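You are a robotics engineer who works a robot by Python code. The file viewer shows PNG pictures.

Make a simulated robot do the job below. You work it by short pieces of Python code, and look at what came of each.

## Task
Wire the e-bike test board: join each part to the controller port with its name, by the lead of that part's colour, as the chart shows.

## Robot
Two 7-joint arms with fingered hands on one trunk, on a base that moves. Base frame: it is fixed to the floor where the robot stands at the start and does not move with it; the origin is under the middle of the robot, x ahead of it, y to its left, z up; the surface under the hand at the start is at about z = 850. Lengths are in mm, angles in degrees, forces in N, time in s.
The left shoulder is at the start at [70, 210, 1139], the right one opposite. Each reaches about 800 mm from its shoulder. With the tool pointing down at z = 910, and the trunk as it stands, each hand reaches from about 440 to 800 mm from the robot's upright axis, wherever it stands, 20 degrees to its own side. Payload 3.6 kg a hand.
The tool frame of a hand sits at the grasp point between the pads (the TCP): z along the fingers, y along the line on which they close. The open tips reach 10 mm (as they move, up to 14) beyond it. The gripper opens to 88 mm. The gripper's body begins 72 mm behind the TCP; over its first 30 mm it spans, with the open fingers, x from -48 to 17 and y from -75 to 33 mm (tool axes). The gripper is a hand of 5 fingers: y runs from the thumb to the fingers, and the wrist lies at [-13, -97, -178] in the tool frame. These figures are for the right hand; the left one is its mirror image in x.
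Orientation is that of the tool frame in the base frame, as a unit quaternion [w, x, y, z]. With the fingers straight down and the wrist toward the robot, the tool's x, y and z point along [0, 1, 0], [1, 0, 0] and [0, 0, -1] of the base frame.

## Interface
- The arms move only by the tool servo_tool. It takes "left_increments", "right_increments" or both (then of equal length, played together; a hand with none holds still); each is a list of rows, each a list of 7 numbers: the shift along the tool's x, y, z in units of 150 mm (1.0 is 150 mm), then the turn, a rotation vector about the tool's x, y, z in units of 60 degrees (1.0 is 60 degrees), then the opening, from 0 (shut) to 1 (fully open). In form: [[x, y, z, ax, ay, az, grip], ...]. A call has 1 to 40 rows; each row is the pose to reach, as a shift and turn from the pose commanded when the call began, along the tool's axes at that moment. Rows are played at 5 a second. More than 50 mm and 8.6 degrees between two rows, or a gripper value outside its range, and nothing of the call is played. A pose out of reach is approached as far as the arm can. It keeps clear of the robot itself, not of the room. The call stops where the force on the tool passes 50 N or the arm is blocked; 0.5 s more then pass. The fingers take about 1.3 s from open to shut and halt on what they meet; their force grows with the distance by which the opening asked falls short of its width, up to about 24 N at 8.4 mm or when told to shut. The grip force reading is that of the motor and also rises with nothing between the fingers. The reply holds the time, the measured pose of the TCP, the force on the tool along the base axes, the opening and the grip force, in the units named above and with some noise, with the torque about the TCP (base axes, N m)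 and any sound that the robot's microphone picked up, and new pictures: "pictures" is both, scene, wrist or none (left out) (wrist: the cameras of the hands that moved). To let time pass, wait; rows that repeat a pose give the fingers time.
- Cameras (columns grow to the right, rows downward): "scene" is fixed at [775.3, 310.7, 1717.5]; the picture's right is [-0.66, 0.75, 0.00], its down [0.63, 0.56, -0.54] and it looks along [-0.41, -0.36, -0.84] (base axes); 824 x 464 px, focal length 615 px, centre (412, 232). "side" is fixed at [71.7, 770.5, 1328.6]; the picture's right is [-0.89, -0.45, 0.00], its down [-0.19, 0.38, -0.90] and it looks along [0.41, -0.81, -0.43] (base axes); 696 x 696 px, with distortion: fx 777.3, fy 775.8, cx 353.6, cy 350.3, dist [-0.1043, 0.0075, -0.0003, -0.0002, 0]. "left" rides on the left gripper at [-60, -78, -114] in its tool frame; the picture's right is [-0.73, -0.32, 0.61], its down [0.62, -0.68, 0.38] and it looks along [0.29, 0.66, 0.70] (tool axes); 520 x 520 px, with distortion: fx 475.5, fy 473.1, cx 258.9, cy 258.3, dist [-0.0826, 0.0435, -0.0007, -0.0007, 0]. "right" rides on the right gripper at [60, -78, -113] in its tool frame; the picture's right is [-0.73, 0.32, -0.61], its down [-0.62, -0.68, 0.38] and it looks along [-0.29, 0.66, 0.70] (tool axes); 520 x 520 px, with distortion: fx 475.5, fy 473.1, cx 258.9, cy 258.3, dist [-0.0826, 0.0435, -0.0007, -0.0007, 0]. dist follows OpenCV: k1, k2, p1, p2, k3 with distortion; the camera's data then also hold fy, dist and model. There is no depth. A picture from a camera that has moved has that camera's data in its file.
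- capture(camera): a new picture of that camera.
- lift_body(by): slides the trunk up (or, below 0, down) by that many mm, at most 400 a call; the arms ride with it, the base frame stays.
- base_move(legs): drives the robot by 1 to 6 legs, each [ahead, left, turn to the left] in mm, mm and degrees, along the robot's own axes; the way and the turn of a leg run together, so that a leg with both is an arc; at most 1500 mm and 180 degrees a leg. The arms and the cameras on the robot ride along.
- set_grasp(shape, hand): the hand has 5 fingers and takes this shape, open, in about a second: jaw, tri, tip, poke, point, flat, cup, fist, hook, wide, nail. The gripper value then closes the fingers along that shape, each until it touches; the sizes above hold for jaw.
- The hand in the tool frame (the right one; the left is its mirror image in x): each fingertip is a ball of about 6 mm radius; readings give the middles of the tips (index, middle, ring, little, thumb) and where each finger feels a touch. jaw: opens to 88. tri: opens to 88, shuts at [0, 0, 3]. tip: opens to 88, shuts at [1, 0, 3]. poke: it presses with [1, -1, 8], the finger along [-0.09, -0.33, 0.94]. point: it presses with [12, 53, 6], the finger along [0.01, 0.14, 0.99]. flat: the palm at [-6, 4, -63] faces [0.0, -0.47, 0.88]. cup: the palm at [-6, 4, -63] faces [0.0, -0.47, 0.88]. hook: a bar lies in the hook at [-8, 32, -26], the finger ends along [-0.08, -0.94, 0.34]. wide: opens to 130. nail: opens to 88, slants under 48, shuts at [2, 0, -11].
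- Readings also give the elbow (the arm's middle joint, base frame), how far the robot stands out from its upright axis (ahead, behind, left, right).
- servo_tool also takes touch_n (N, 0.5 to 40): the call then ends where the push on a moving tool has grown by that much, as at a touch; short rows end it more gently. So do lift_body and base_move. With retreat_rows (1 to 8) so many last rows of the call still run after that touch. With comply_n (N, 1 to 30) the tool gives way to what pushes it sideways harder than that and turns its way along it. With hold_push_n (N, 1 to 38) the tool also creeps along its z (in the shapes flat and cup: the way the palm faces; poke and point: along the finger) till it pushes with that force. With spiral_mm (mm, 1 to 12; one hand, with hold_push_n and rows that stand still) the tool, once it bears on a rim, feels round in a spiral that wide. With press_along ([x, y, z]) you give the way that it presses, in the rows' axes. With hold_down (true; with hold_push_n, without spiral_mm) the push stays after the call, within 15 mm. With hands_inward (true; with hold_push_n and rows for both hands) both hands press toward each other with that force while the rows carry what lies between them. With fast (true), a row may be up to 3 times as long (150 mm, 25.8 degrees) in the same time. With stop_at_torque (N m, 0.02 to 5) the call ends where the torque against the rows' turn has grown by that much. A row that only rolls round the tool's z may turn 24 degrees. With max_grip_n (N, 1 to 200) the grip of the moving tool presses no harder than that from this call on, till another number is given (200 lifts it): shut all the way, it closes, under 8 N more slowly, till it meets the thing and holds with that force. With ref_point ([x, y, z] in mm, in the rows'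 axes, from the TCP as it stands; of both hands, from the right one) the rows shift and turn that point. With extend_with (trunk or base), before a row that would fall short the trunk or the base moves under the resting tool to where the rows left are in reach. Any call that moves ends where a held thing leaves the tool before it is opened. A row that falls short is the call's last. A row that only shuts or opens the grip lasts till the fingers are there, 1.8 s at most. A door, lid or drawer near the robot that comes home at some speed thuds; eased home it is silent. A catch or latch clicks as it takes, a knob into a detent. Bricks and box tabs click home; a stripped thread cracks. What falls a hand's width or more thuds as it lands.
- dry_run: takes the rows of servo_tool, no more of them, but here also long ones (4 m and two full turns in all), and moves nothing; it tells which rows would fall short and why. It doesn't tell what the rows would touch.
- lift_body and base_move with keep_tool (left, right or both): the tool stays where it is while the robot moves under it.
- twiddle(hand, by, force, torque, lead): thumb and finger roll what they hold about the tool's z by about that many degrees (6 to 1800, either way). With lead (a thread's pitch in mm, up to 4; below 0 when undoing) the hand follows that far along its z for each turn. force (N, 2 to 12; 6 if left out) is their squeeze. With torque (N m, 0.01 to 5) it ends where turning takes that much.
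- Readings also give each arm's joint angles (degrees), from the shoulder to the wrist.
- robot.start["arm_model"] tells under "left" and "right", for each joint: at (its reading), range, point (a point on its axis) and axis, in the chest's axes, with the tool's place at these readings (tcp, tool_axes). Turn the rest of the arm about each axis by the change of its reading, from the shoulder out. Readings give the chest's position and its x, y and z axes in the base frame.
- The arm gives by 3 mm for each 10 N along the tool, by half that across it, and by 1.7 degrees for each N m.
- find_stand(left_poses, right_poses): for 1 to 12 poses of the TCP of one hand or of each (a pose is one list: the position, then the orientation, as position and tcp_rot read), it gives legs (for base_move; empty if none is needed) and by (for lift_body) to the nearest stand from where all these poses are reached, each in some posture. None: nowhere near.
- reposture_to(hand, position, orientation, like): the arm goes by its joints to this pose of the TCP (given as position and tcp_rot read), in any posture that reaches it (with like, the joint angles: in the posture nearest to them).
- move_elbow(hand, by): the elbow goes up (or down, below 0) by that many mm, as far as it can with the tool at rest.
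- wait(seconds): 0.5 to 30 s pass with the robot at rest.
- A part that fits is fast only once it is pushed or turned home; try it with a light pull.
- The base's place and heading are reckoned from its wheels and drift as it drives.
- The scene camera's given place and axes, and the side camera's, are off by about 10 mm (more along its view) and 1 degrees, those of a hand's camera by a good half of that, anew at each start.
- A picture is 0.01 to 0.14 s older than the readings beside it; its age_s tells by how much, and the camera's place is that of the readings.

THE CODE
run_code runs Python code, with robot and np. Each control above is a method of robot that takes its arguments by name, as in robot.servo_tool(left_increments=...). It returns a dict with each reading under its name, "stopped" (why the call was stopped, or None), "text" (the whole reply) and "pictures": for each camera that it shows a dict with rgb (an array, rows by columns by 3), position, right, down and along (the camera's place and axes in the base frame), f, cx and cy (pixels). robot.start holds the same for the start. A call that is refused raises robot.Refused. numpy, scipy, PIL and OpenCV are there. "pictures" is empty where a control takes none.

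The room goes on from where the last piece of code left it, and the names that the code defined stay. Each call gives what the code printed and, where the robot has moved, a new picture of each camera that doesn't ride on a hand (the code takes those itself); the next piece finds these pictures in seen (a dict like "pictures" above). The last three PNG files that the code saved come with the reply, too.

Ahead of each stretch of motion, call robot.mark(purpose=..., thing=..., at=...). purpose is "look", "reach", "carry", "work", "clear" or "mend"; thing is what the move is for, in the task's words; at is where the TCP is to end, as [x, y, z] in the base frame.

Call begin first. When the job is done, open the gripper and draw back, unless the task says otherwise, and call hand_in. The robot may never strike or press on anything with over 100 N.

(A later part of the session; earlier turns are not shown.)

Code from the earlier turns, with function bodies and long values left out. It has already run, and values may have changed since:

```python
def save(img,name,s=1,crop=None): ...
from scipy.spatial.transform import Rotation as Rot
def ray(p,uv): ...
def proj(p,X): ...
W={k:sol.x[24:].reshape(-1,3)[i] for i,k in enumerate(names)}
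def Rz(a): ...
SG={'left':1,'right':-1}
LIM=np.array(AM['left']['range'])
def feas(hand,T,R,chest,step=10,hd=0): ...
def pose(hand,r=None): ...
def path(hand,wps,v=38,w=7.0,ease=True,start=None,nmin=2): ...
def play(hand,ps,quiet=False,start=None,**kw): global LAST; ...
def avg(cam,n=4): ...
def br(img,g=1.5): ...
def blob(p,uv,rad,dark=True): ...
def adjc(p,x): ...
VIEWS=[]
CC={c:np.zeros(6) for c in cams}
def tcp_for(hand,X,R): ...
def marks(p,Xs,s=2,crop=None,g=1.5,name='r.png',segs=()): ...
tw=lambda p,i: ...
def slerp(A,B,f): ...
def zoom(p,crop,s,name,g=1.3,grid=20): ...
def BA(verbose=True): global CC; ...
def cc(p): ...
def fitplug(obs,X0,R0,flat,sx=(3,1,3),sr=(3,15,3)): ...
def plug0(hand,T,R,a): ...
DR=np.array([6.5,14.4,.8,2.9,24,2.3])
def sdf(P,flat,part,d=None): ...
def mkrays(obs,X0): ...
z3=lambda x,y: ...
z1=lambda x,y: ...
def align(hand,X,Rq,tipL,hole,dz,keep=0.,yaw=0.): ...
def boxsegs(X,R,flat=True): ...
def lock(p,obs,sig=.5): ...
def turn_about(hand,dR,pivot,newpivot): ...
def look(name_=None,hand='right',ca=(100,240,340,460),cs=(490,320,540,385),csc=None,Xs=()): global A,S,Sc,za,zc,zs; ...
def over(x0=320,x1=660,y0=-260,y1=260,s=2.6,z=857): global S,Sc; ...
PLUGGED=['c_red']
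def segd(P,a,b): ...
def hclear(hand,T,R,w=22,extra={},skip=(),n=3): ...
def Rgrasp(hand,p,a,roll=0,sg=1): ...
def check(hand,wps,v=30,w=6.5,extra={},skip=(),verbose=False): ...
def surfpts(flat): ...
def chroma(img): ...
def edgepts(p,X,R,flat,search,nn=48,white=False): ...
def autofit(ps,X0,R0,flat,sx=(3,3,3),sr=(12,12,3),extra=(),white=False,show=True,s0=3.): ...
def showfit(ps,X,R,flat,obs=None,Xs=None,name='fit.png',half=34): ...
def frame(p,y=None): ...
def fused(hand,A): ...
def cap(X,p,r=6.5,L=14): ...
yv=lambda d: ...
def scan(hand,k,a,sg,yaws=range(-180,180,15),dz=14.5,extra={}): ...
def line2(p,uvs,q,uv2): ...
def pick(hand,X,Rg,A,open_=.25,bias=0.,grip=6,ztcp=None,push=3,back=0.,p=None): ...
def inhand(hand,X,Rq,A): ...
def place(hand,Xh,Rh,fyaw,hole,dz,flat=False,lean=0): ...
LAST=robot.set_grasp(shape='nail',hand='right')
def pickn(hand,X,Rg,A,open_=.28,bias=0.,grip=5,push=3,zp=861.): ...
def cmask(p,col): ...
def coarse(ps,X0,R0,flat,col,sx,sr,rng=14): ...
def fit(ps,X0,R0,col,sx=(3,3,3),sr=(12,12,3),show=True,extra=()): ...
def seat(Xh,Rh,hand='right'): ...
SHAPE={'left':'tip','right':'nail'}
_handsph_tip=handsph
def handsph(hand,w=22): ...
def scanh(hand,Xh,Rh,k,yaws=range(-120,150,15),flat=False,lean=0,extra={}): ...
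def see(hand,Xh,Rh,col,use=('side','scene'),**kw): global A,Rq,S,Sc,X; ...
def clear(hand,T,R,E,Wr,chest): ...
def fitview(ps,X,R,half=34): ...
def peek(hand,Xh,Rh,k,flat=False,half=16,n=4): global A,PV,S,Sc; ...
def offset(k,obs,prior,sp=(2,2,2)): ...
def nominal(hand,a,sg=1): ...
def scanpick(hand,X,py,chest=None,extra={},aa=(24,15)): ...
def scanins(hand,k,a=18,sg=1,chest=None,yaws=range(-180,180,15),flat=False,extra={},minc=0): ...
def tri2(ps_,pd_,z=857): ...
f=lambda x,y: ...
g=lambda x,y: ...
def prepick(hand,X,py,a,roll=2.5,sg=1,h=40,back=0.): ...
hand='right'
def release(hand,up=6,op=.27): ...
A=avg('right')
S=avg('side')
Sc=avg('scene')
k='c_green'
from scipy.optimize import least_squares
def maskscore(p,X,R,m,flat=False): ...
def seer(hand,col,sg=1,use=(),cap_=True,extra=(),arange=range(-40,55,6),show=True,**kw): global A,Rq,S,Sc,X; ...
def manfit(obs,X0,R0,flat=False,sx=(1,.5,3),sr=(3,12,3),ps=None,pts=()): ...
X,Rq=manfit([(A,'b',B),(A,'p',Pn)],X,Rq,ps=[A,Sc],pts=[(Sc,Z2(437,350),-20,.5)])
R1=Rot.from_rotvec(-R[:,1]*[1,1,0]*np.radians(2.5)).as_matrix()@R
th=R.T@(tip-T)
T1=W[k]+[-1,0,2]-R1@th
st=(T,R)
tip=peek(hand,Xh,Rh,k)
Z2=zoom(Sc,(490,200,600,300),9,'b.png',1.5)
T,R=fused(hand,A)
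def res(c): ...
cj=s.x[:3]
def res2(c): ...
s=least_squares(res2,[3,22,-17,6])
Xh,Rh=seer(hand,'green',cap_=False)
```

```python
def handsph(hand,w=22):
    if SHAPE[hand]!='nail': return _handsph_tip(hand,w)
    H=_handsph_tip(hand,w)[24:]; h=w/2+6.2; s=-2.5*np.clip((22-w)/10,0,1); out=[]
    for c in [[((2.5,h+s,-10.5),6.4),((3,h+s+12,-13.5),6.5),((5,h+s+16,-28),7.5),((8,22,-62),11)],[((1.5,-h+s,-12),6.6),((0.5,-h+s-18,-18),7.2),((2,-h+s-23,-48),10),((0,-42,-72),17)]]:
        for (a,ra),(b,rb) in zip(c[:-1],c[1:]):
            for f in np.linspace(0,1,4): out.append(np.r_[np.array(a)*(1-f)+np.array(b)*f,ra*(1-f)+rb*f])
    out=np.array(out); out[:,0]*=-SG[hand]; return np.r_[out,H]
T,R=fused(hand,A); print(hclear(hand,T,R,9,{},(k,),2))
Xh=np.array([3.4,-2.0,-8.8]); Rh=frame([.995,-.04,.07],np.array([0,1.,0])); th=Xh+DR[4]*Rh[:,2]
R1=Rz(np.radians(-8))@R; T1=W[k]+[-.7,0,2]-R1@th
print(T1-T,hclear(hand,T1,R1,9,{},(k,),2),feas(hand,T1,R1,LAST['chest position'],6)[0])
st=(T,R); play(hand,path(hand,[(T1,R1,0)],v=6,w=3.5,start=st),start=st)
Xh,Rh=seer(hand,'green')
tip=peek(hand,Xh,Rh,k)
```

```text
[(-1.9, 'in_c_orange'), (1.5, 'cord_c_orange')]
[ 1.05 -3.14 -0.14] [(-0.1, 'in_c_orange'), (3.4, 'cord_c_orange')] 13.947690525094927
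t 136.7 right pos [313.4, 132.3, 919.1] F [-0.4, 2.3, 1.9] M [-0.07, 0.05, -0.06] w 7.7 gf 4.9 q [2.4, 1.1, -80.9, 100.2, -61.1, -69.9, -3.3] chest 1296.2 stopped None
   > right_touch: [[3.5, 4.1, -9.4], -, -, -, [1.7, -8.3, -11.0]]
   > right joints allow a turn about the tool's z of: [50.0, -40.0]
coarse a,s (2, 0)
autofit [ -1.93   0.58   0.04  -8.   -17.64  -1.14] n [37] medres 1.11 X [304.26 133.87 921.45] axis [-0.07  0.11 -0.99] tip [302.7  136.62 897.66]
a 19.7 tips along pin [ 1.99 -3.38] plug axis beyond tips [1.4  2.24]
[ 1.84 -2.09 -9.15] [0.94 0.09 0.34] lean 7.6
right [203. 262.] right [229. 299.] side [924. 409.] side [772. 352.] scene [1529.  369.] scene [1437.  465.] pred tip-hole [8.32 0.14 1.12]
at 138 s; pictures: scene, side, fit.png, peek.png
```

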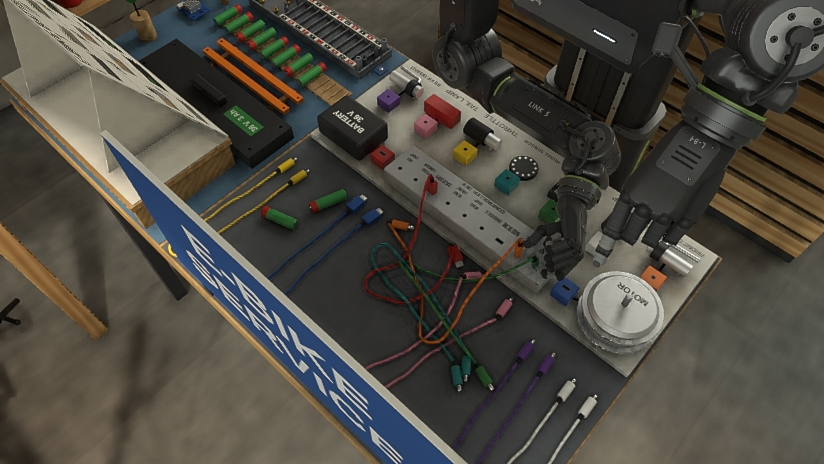

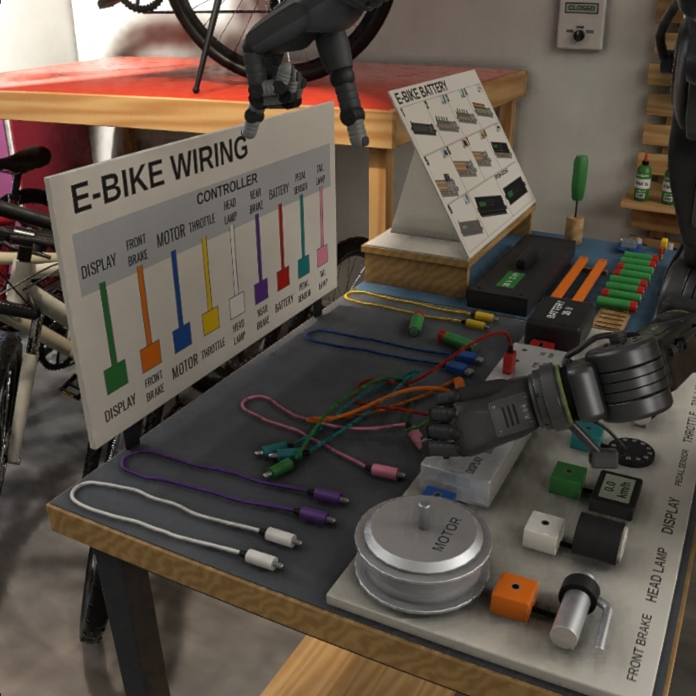

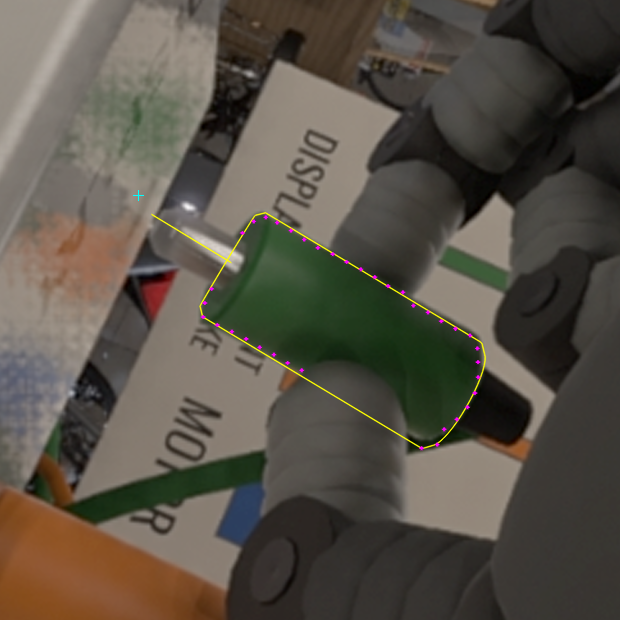

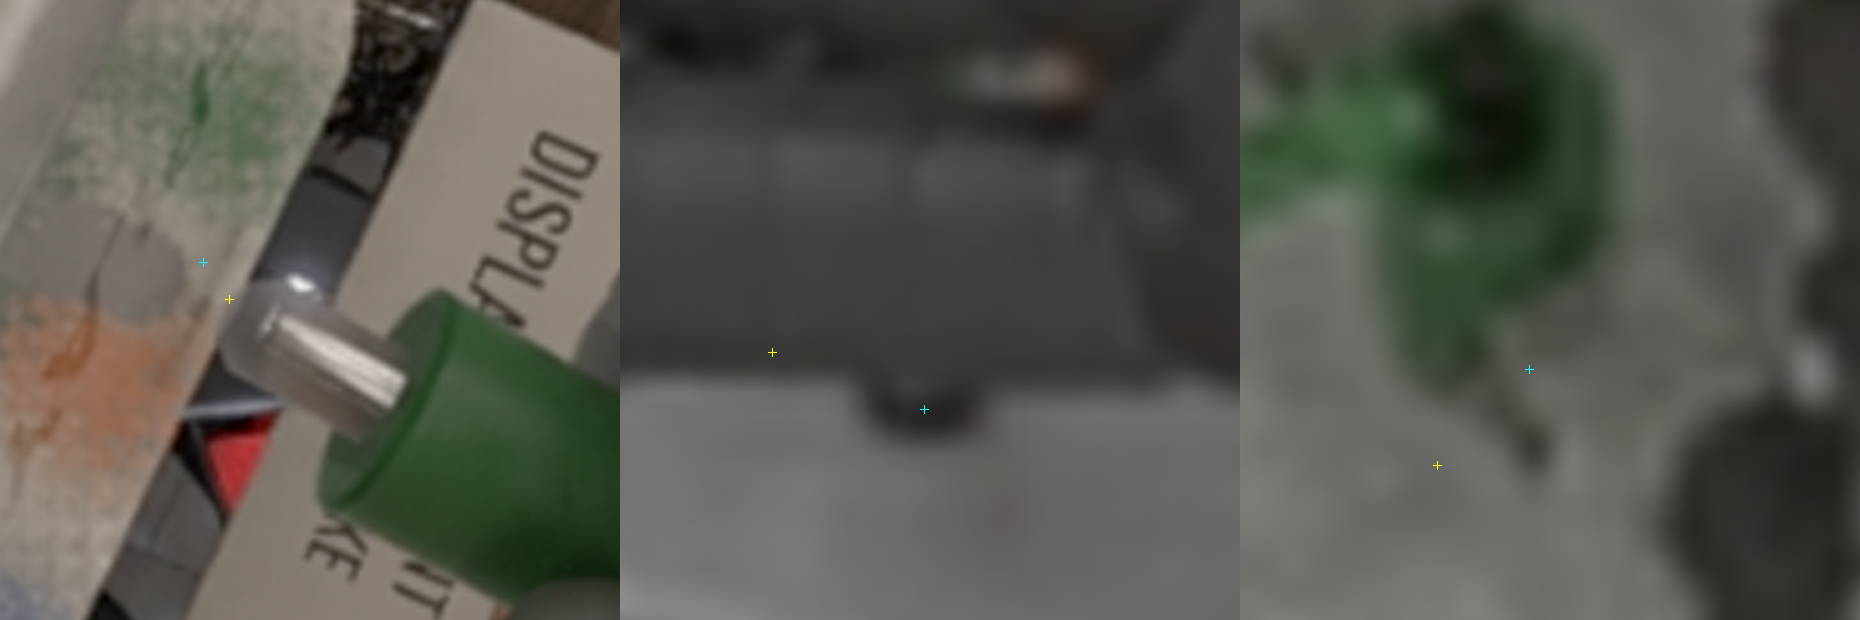

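```python
def rimfit(obs,rim,X0,R0,sx=(.7,.5,3),sr=(4,12,3),ps=None,pts=()):
    rs=[]
    for p,part,uvs in obs:
        q=cc(p)
        for uv in uvs:
            o,d=ray(q,uv); t=(X0-o)@d; rs.append((o+np.outer(t+np.linspace(-30,30,301),d),part=='b',max(.15,.4*t/p['f'])))
    Pa=np.array([r_[0] for r_ in rs]); isb=np.array([r_[1] for r_ in rs]); sg=np.array([r_[2] for r_ in rs])
    an=np.linspace(0,2*np.pi,240); C=np.c_[6.2*np.cos(an),6.2*np.sin(an),np.full_like(an,14.15)]
    def res(x):
        R=R0@Rot.from_rotvec(np.radians(x[3:])).as_matrix(); X=X0+R0@x[:3]; Q=(Pa-X)@R
        d=np.where(isb,sdf(Q,False,'b').min(1),sdf(Q,False,'p').min(1))/sg
        e=[(proj(cc(p),X+L*R[:,2])-np.array(uv))/s for p,uv,L,s in pts]
        U=proj(cc(rim[0]),X+C@R.T); g=[np.linalg.norm(U-uv,axis=1).min()/.5 for uv in rim[1]]
        return np.r_[d,g,np.ravel(e),x[:3]/sx,x[3:]/sr]
    s=least_squares(res,np.full(6,1e-2),loss='soft_l1',max_nfev=80); x=s.x
    R=R0@Rot.from_rotvec(np.radians(x[3:])).as_matrix(); X=X0+R0@x[:3]
    print('rimfit',x,'res',s.fun[:-6].round(1),'X',X,'axis',R[:,2],'ball-hole',X+21.3*R[:,2]-W[k])
    if ps: showfit(ps,X,R,False)
    return X,R
f=PV[0][1]; f3=PV[2][1]
Xh=np.array([2.4,-2.3,-9.5]); Rh=frame([.995,-.06,.06],np.array([0,1.,0]))
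X,Rq=rimfit([(A,'b',[f(*u) for u in[(470,303),(540,343),(610,385),(345,520),(420,562),(480,595),(318,490),(410,308),(440,288)]]),(A,'p',[f(*u) for u in[(218,335),(232,300),(262,280),(340,315),(385,345),(240,375),(290,403),(345,435)]])],
  (A,[f(*u) for u in[(450,305),(447,345),(425,400),(395,450),(360,490),(335,503)]]),A['T']+A['R']@Xh,A['R']@Rh,ps=[A,Sc],pts=[(Sc,f3(1492,122),-19,.7)])
Xh,Rh=inhand(hand,X,Rq,A); seat(Xh,Rh); print(Xh,Rh[:,2])
```

```text
rimfit [-0.07  0.19 -0.04  0.89 -3.55 -0.08] res [ 0.2  0.5  0.2  0.4  0.7  0.7  0.6  0.2  1.7 -1.7 -1.5 -1.7 -2.2 -3.4 -1.5 -1.6 -1.2  0.5  0.3  0.2  0.2  0.1  0.4 -2.6 -0.9] X [303.81 134.04 921.09] axis [-0.33  0.04 -0.94] ball-hole [ 2.41 -1.51  4.47]
a 7.0 tips along pin [ 0.02 -1.37] plug axis beyond tips [0.38 2.83]
[ 2.37 -2.1  -9.43] [ 0.99 -0.08  0.12]
at 138 s; pictures: fit.png
```

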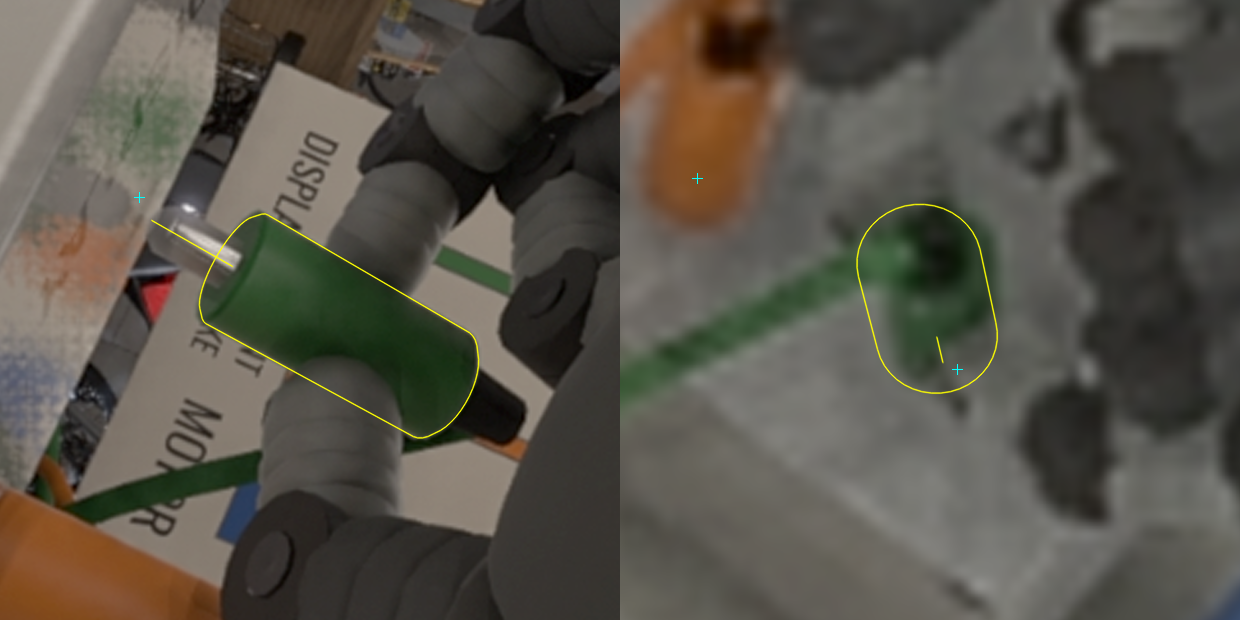

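```python
robot.mark(purpose='work',thing='green plug into controller port DISPLAY',at=[304,134,909])
T,R=pose(hand)
T1=T+[-1.8,1.2,0]
play(hand,[(T1,R,0),(T1+[0,0,-1.5],R,0),(T1+[0,0,-3],R,0),(T1+[0,0,-4.5],R,0)],touch_n=2.5)
print(LAST['right_fingertips'])
tip=peek(hand,Xh,Rh,k)
```

```text
t 139.2 right pos [311.8, 133.2, 914.8] F [-0.5, -1.3, 0.6] M [0.03, 0.01, 0.03] w 7.7 gf 4.9 q [-0.6, 0.4, -78.4, 99.4, -63.4, -66.9, -4.2] chest 1296.2 stopped stopped in row 4 (right hand): the force on the tool changed by as much as was asked; the commanded pose now lies on the row's line, as far along as the tool got
   > right_touch: [[3.1, 4.1, -9.7], -, -, -, [1.9, -8.1, -11.1]]
   > right joints allow a turn about the tool's z of: [40.0, -40.0]
   > stopped in row 4 (right hand): the force on the tool changed by as much as was asked; the commanded pose now lies on the row's line, as far along as the tool got
[[3.2, 8.0, -9.8], [-7.1, -1.4, -46.1], [-21.4, -4.1, -53.0], [-29.5, -5.0, -57.2], [1.5, -13.1, -11.4]]
right [203. 262.] right [156. 253.] side [924. 409.] side [927. 443.] scene [1529.  369.] scene [1513.  385.] pred tip-hole [-0.09 -0.54 -2.37]
at 139 s; pictures: scene, side, peek.png
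```

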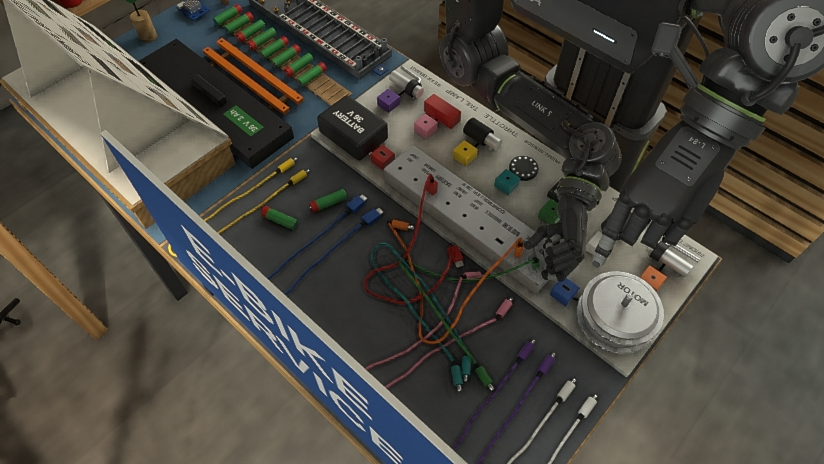

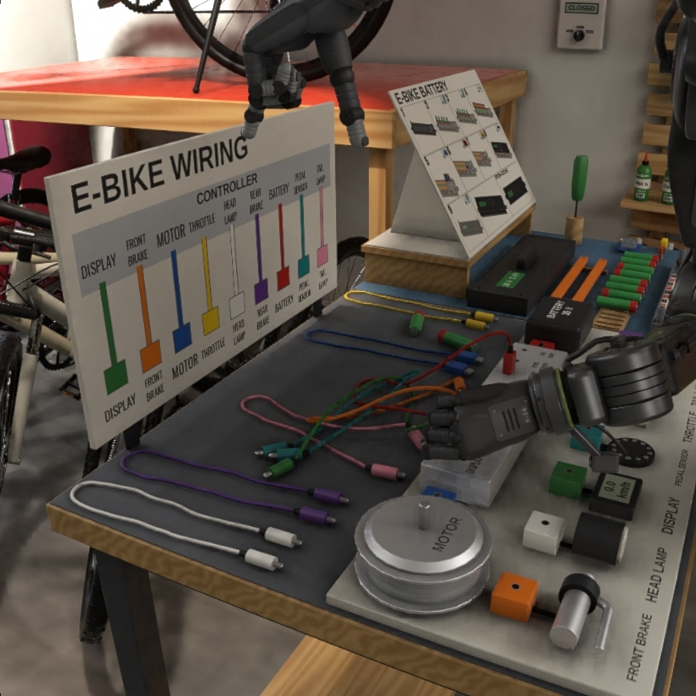

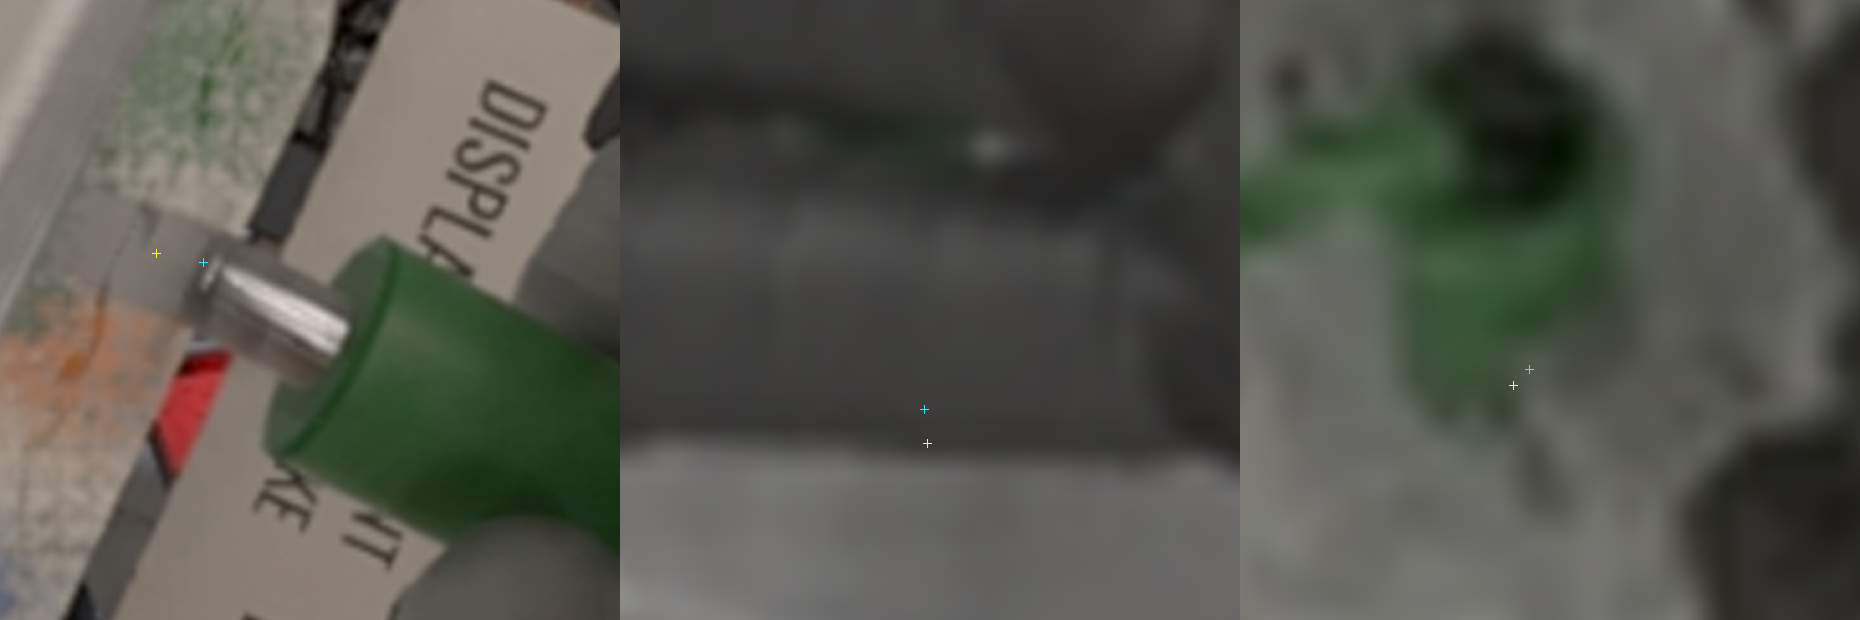

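```python
def straighten(hand,Xh,k,dz=19.5,n=3,R1=None,off=(0,0,0)):
    T,R=fused(hand,A); R1=R if R1 is None else R1
    T1=W[k]+[0,0,dz]+np.array(off)-R1@Xh; print('shift',(T1-T).round(1))
    ps=[(T+(T1-T)*np.array([f,f,f*f]),slerp(R,R1,f),0) for f in np.arange(1,n+1)/n]
    return play(hand,ps,start=(T,R))
def push(hand,n=9,N=17,grip=14,off=(0,0,0)):
    T0,R0=pose(hand)
    r=play(hand,[(T0+np.array(off),R0,0)]*n,hold_push_n=N,press_along=list(R0.T@[0,0,-1]),max_grip_n=grip)
    return 'snap' in r['text']
straighten(hand,Xh,k,off=(.4,0,0))
A=avg(hand,3); Z=zoom(A,(130,240,400,500),3,'a.png',1.4)
```

```text
shift [-7.3  1.5 -1.2]
t 140.4 right pos [303.8, 134.0, 914.8] F [0.6, 0.0, 2.0] M [0.0, 0.02, -0.01] w 7.1 gf 6.7 q [-1.4, 0.4, -79.1, 99.3, -64.6, -67.3, -3.5] chest 1296.3 stopped None
   > right_touch: [[3.4, 5.0, -9.9], -, -, -, [1.9, -8.2, -10.9]]
   > right joints allow a turn about the tool's z of: [40.0, -40.0]
at 140 s; pictures: scene, side, a.png
```

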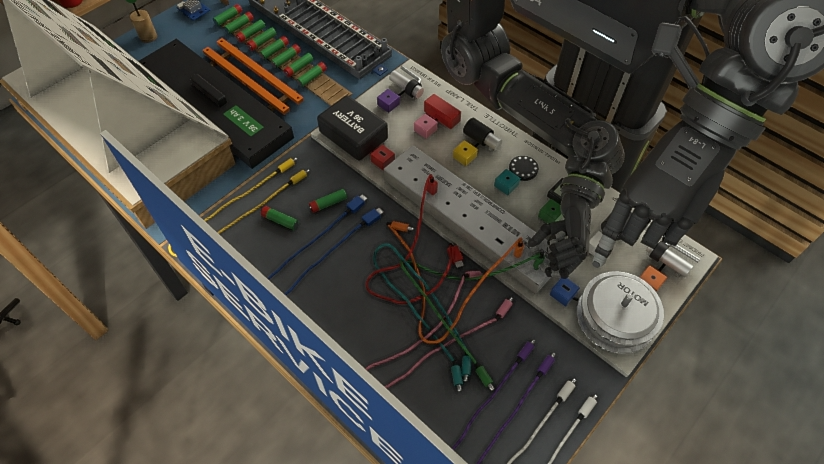

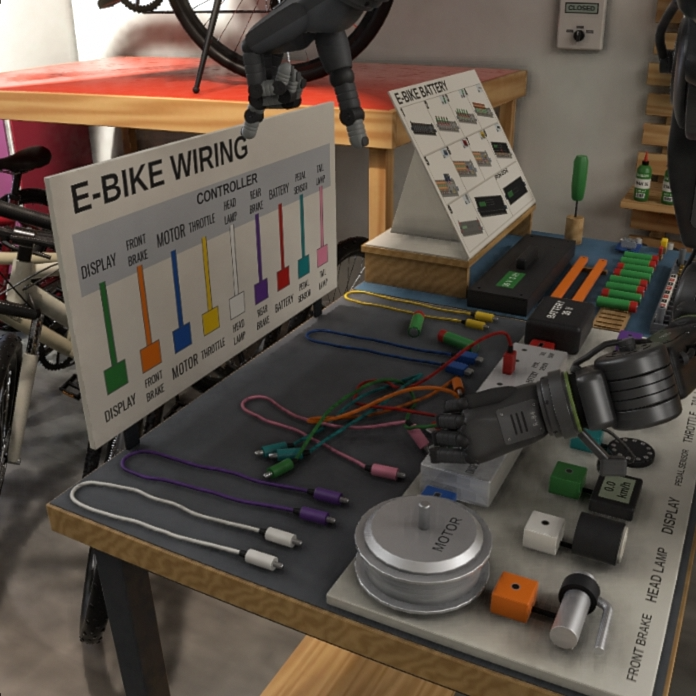

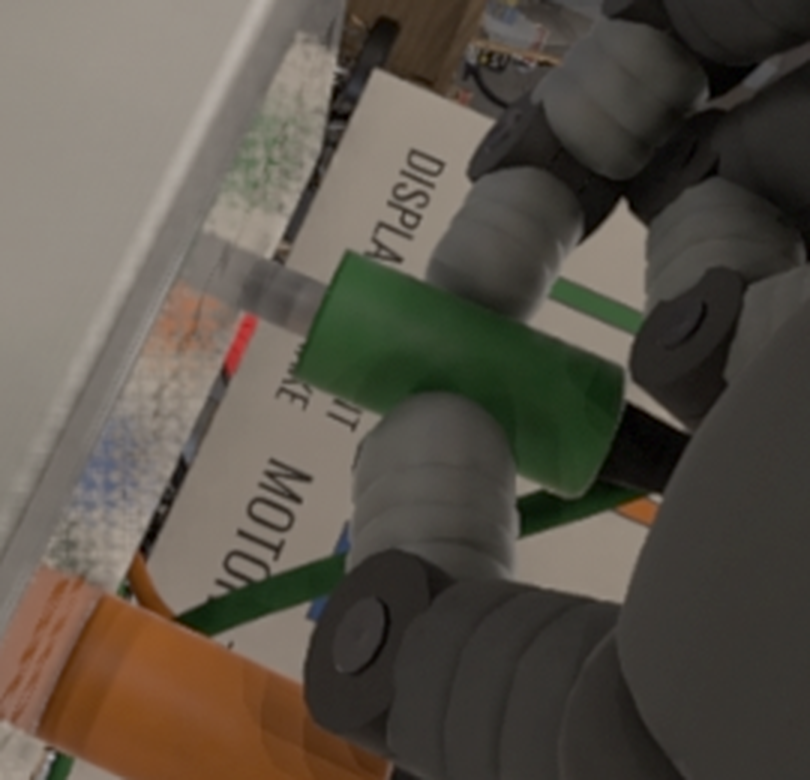

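```python
ok=push(hand,9); print(ok, LAST['right_fingertips'])
A=avg(hand,3); Z=zoom(A,(130,240,400,500),3,'a.png',1.4)
```

```text
t 142.7 right pos [304.4, 133.4, 906.7] F [1.2, 0.7, 10.1] M [0.04, 0.12, 0.02] w 6.9 gf 14.0 q [-1.4, 0.3, -79.2, 97.6, -65.3, -66.5, -1.7] chest 1296.3 stopped None
   > left_mean force: [-0.06, 0.1, 0.06]
   > right_mean force: [1.35, 1.23, 9.82]
   > right_touch: [[3.1, 5.1, -8.2], -, -, -, [1.8, -8.4, -9.2]]
   > right joints allow a turn about the tool's z of: [40.0, -40.0]
False [[3.2, 8.0, -9.8], [-7.4, -1.8, -48.9], [-20.8, -2.7, -54.7], [-31.5, -5.3, -58.8], [1.2, -11.7, -12.2]]
at 143 s; pictures: scene, side, a.png
```

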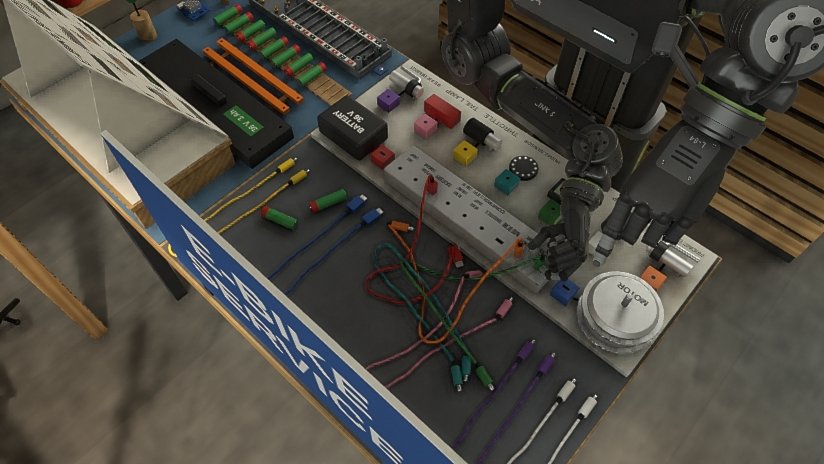

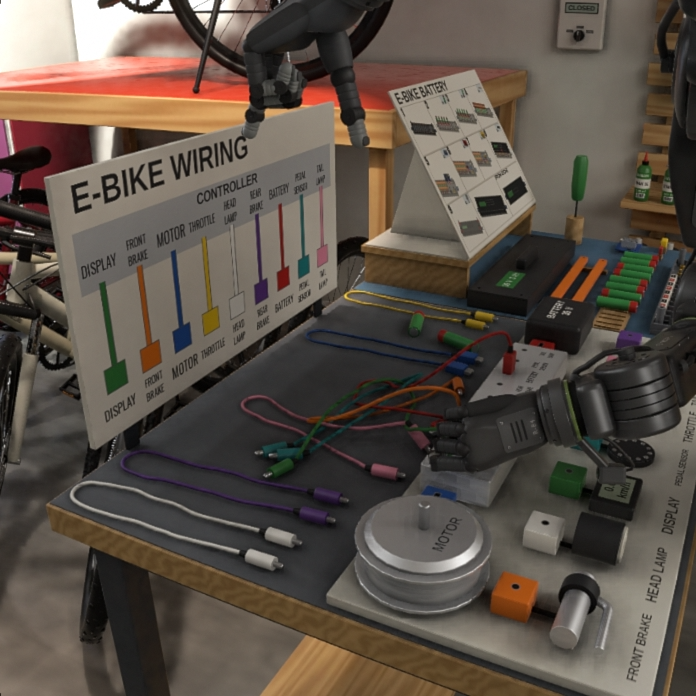

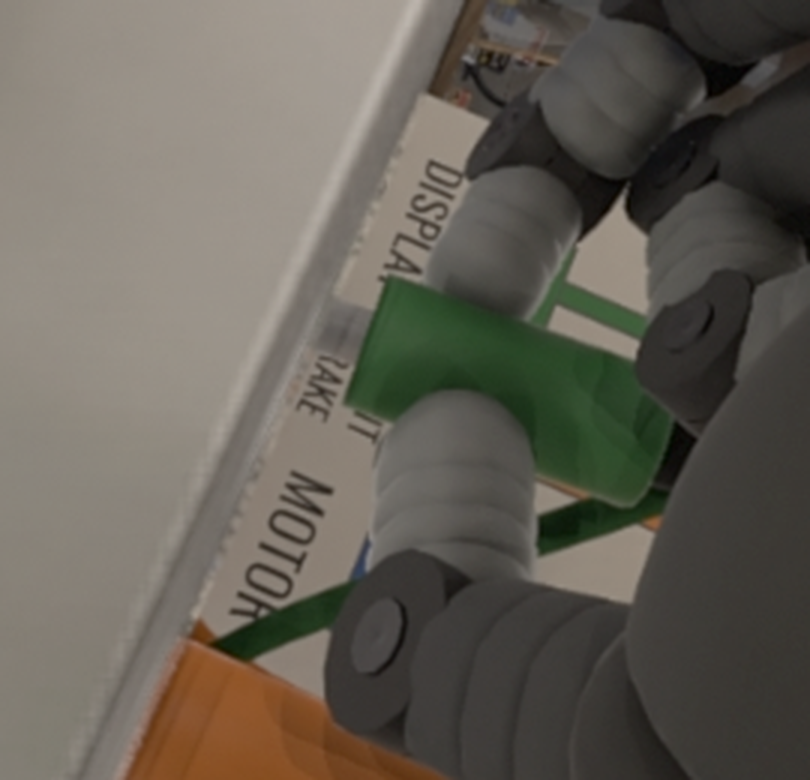

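```python
ok=push(hand,7,N=18,grip=24,off=(.6,.5,0)); print(ok, LAST['right_fingertips'])
A=avg(hand,3); Z=zoom(A,(130,240,400,500),3,'a.png',1.4)
```

```text
t 144.6 right pos [304.0, 134.3, 903.6] F [1.0, -3.2, 16.2] M [0.01, 0.12, 0.0] w 6.0 gf 23.9 q [-1.3, 0.3, -79.1, 96.6, -65.5, -66.1, -0.9] chest 1295.9 stopped None
   > left_mean force: [0.01, 0.06, -0.07]
   > right_mean force: [0.13, -1.6, 13.53]
   > right_touch: [[3.2, 3.7, -6.8], -, -, -, [1.6, -7.5, -8.1]]
   > right joints allow a turn about the tool's z of: [40.0, -40.0]
   > heard: snap
True [[3.2, 8.0, -9.8], [-7.4, -1.8, -48.9], [-20.8, -2.7, -54.7], [-31.5, -5.3, -58.8], [-0.4, -12.2, -11.6]]
at 145 s; pictures: scene, side, a.png
```

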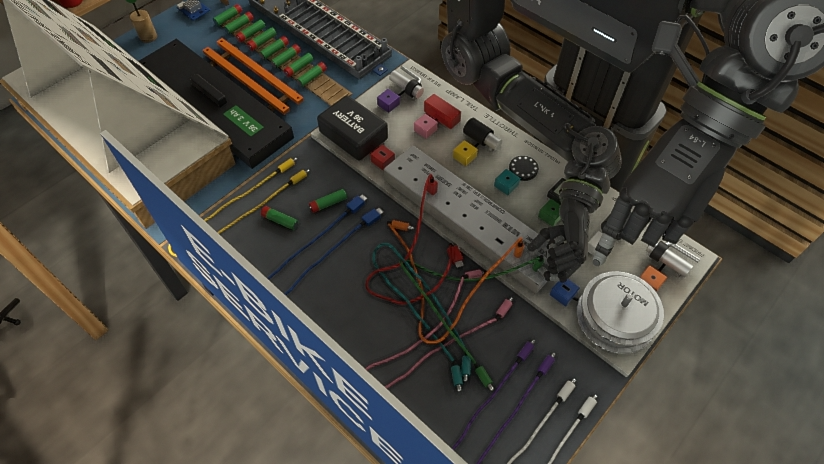

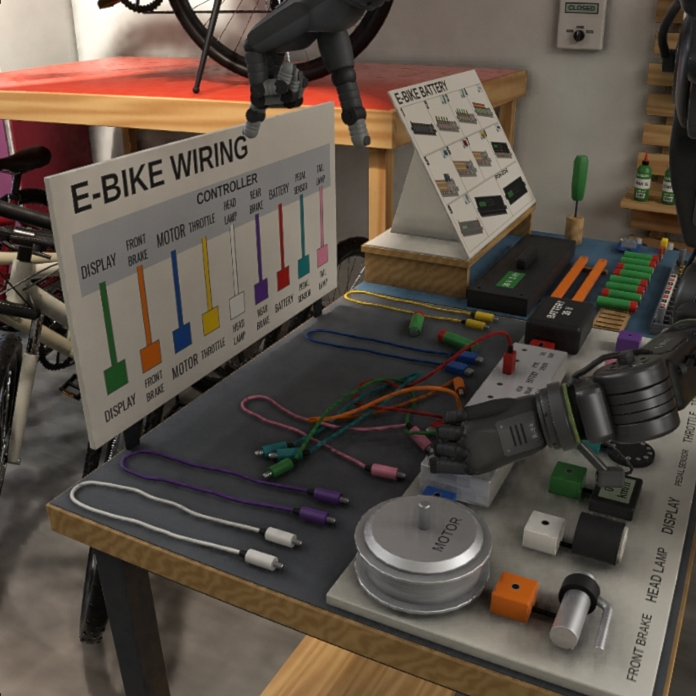

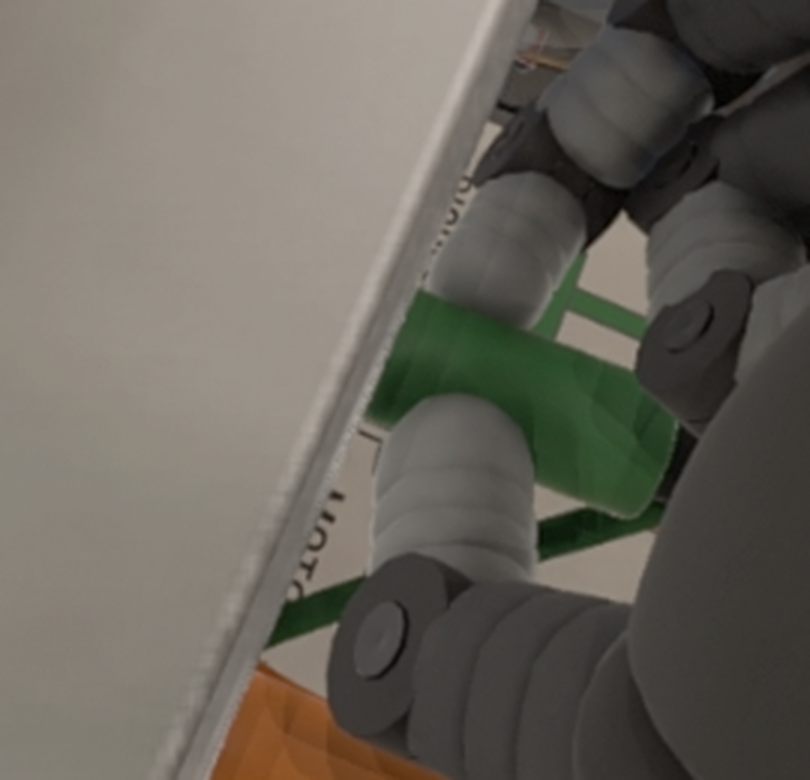

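```python
PLUGGED.append('c_green')
over(320,660,-260,260,2.6)
```

```text
at 145 s; pictures: s.png, sd.png
```

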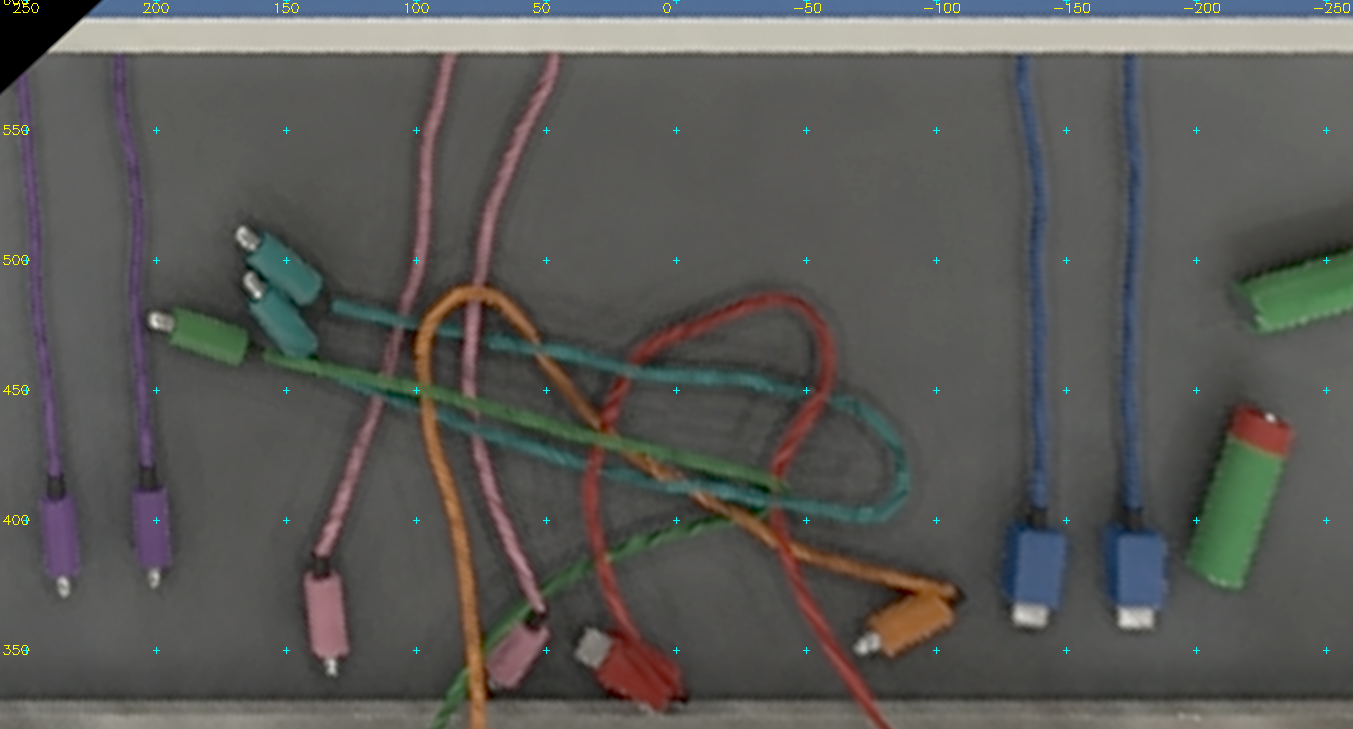

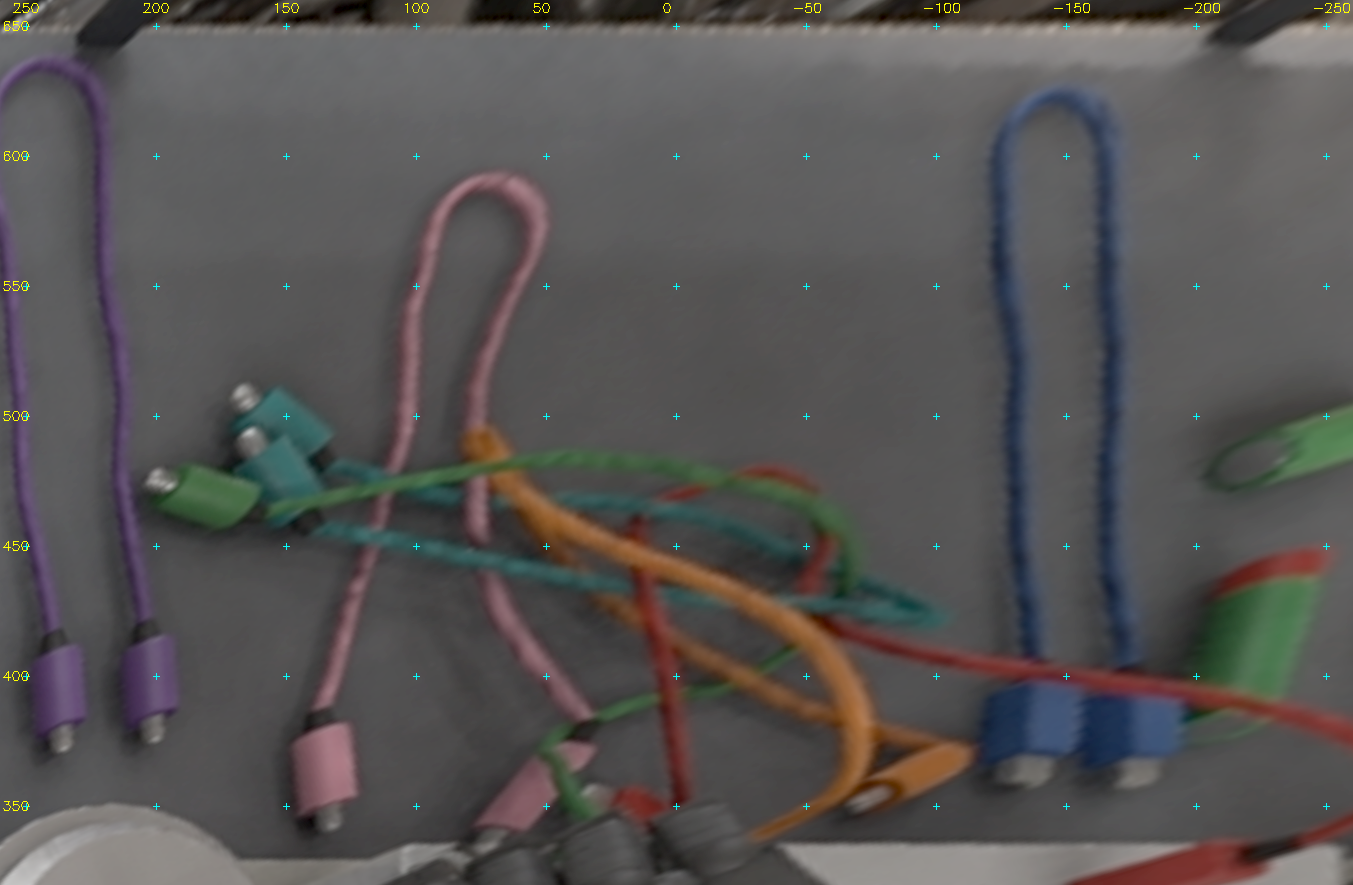

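```python
print({k_:np.round(v,2) for k_,v in CC.items()})
print([(v[0]['cam'],len(v[1])) if isinstance(v,(tuple,list)) else type(v) for v in VIEWS])
G2,RG2=autofit([Sc,S],np.array([470,179,857.]),frame(yv(75)),False,sx=(3,3,3),sr=(8,8,3),s0=3); print(np.degrees(np.arctan2(RG2[1,2],RG2[0,2])))
TE1,RT1=autofit([Sc,S],np.array([496,149,856.5]),frame(yv(47)),False,sx=(3,3,3),sr=(8,8,3),s0=2,show=False)
TE2,RT2=autofit([Sc,S],np.array([476,150,856.5]),frame(yv(35)),False,sx=(3,3,3),sr=(8,8,3),s0=2,show=False)
```

```text
{'scene': array([ 0.23, -5.41, -3.97,  0.1 ,  0.23,  1.1 ]), 'side': array([ -2.72,  -6.5 , -10.18,   0.05,   0.51,   0.06]), 'left': array([ 1.25, -4.48, -4.17, -0.28, -1.01, -0.31]), 'right': array([-2.84, -5.04,  9.58,  0.41,  0.11, -0.1 ])}
[<class 'dict'>, <class 'dict'>, <class 'dict'>, <class 'dict'>, <class 'dict'>, <class 'dict'>, <class 'dict'>]
autofit [ 0.97 -0.01  1.56  3.87  0.33  0.01] n [23, 22] medres 0.43 X [470.41 180.5  856.03] axis [ 0.32  0.95 -0.01] tip [478.17 203.21 855.89]
71.13295336036627
autofit [ 0.26  1.52 -0.08 -0.18  3.22 -0.  ] n [19, 16] medres 0.59 X [494.83 149.98 856.24] axis [ 0.68  0.73 -0.06] tip [511.12 167.55 854.89]
autofit [-0.18  1.36 -0.18 -1.14 -1.62 -0.  ] n [17, 14] medres 0.65 X [475.07 151.01 856.68] axis [0.81 0.59 0.03] tip [494.45 165.16 857.35]
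at 145 s; pictures: fit.png
```

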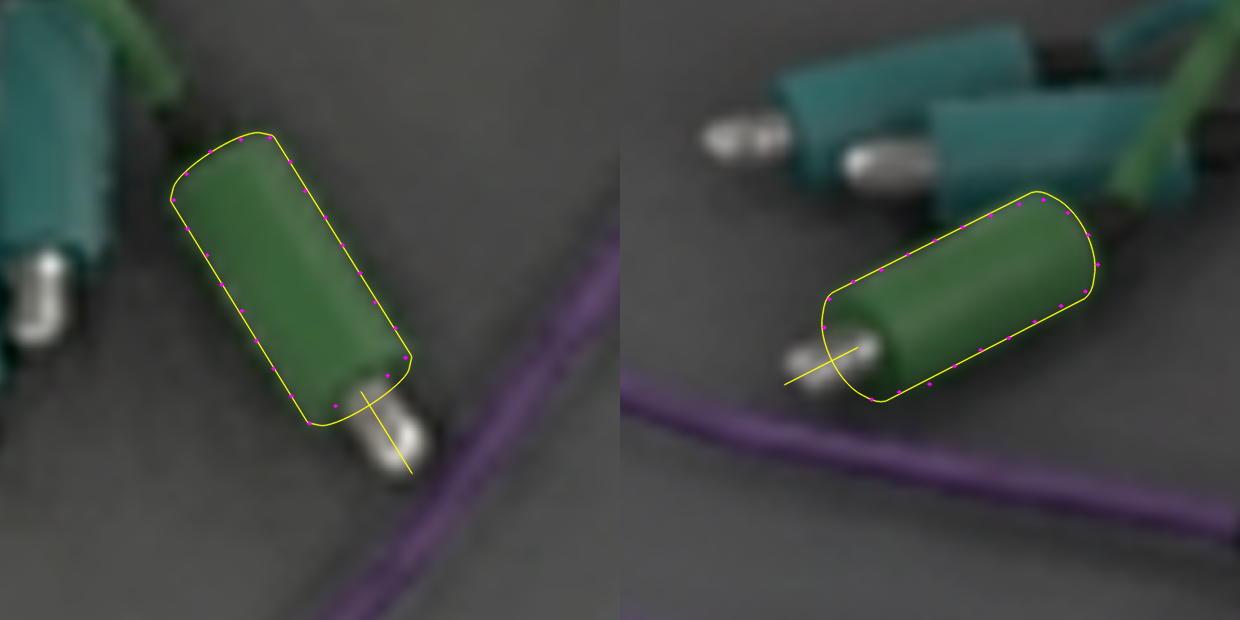

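```python
SHAPE['left']='nail'
ex={'te1':cap(TE1,RT1[:,2]),'te2':cap(TE2,RT2[:,2]),'te2p':(TE2,TE2+21*RT2[:,2],3),'te1p':(TE1,TE1+21*RT1[:,2],3)}
for a in(30,35,40,45):
    Tp,Rg=prepick('left',G2,77,a,0,-1,h=-4)
    H=handsph('left',22); Pw=Tp+H[:,:3]@Rg.T
    print(a,int(feas('left',Tp,Rg,LAST['chest position'],8)[0]),int(feas('left',Tp+[0,0,60],Rg,LAST['chest position'],8)[0]),hclear('left',Tp,Rg,22,ex,(),6),(Pw[24:,2]-H[24:,3]).min().round(1))
for a in(35,42,50): scanins('left','p_green',a,-1,yaws=range(-180,180,10))
for k_ in ('p_teal','c_teal','p_pink','c_pink','p_orange'): scanins('left',k_,42,-1,yaws=range(-180,180,15))
```

```text
30 20 12 [(-1.8, 'te1'), (-0.7, 'mat'), (-0.3, 'te2p'), (1.6, 'te1p'), (2.7, 'te2'), (36.5, 'in_c_orange')] 862.9
35 20 14 [(-2.3, 'te1'), (-0.8, 'mat'), (-0.8, 'te2p'), (1.1, 'te1p'), (2.3, 'te2'), (28.3, 'ctl')] 863.0
40 20 14 [(-3.2, 'te1'), (-1.3, 'te2p'), (-0.8, 'mat'), (0.3, 'te1p'), (1.6, 'te2'), (21.5, 'ctl')] 863.1
45 20 15 [(-4.1, 'te1'), (-1.7, 'te2p'), (-0.9, 'mat'), (-0.6, 'te1p'), (0.9, 'te2'), (18.0, 'ctl')] 863.1
left p_green sg -1 a 35 -120:m11 c1 ctl | -110:m9 c7 board | -100:m8 c7 board | -90:m7 c7 board | -80:m7 c2 hl | 80:m0 c0 disp | 90:m1 c4 cord_c_red | 100:m2 c5 p_teal | 110:m3 c5 p_teal | 120:m6 c7 p_teal | 130:m10 c2 ctl
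left p_green sg -1 a 42 -120:m7 c3 ctl | -110:m5 c11 ctl | -100:m4 c12 board | -90:m3 c12 board | -80:m3 c10 hl | -70:m4 c8 hl | -60:m5 c4 hl | 80:m1 c4 disp | 90:m2 c7 disp | 100:m4 c10 disp | 110:m7 c12 p_teal | 120:m11 c12 board | 130:m14 c10 ctl
left p_green sg -1 a 50 -130:m5 c2 ctl | -120:m3 c8 ctl | -110:m1 c15 ctl | -100:m0 c18 disp | -90:m0 c18 disp | -80:m0 c18 disp | -70:m1 c15 hl | -60:m2 c12 hl | 70:m2 c5 disp | 80:m4 c8 disp | 90:m7 c10 disp | 100:m9 c13 disp | 110:m13 c17 disp | 120:m13 c18 board | 130:m14 c13 cord_c_orange | 140:m18 c1 cord_c_orange | 170:m22 c0 cord_c_green
left p_teal sg -1 a 42 -120:m8 c3 ctl | -105:m6 c12 board | -90:m6 c12 board | 135:m14 c9 ctl | 150:m24 c2 ctl
left c_teal sg -1 a 42 
left p_pink sg -1 a 42 -180:m22 c4 batt | -165:m29 c5 cord_c_red | -150:m34 c0 ctl | -120:m28 c3 ctl | -105:m28 c10 tail | -90:m12 c10 tail
left c_pink sg -1 a 42 -180:m24 c1 ctl | -165:m33 c4 ctl | -150:m39 c2 ctl
left p_orange sg -1 a 42 -90:m9 c3 fb | -75:m14 c3 fb | -60:m11 c0 fb
at 145 s; pictures: none, as the robot has not moved
```

```python
for cz in(1297,1340,1390):
    ch=[2.7,2.1,cz]; Tp,Rg=prepick('left',G2,77,33,0,-1,h=-4)
    print(cz,'pick',int(feas('left',Tp,Rg,ch,8)[0]),int(feas('left',Tp+[0,0,60],Rg,ch,8)[0]))
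    scanins('left','p_green',35,-1,chest=ch,yaws=range(-130,-60,10))
Xn,Rn=nominal('left',35,-1); Ti,Ri=place('left',Xn,Rn,-110,W['p_green'],-10)
for dz in(0,30,60,90):
    f=feas('left',Ti+[0,0,dz],Ri,LAST['chest position'],6); print(dz,int(f[0]),f[1].round(),f[2].round())
f=feas('left',Tp,Rg,LAST['chest position'],6); print(f[1].round(),f[2].round()); print(LIM)
```

```text
1297 pick 20 13
left p_green sg -1 a 35 -120:m11 c1 ctl | -110:m9 c7 board | -100:m8 c7 board | -90:m7 c7 board | -80:m7 c2 hl
1340 pick 24 17
left p_green sg -1 a 35 -120:m20 c1 ctl | -110:m19 c7 board | -100:m17 c7 board | -90:m17 c7 board | -80:m17 c2 hl
1390 pick 28 22
left p_green sg -1 a 35 -120:m32 c1 ctl | -110:m30 c7 board | -100:m29 c7 board | -90:m28 c7 board | -80:m28 c2 hl
0 17 [-48.  35. -12. 126.  84. -35. -17.] [ -99.  383. 1104.]
30 11 [-51.   4.   8. 133.  73. -69. -21.] [-149.  239. 1080.]
60 5 [-51.  -1.  11. 139.  71. -76. -18.] [-152.  213. 1081.]
90 0 [-52.  -0.  12. 145.  70. -78. -12.] [-154.  216. 1084.]
[ -4.  -0. -15. 103. -33. -61.  -3.] [ 76. 202. 988.]
[[ -66.  170.]
 [ -23.  147.]
 [-147.  147.]
 [   2.  144.]
 [-164.  164.]
 [ -81.   81.]
 [-172.  172.]]
at 145 s; pictures: none, as the robot has not moved
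```

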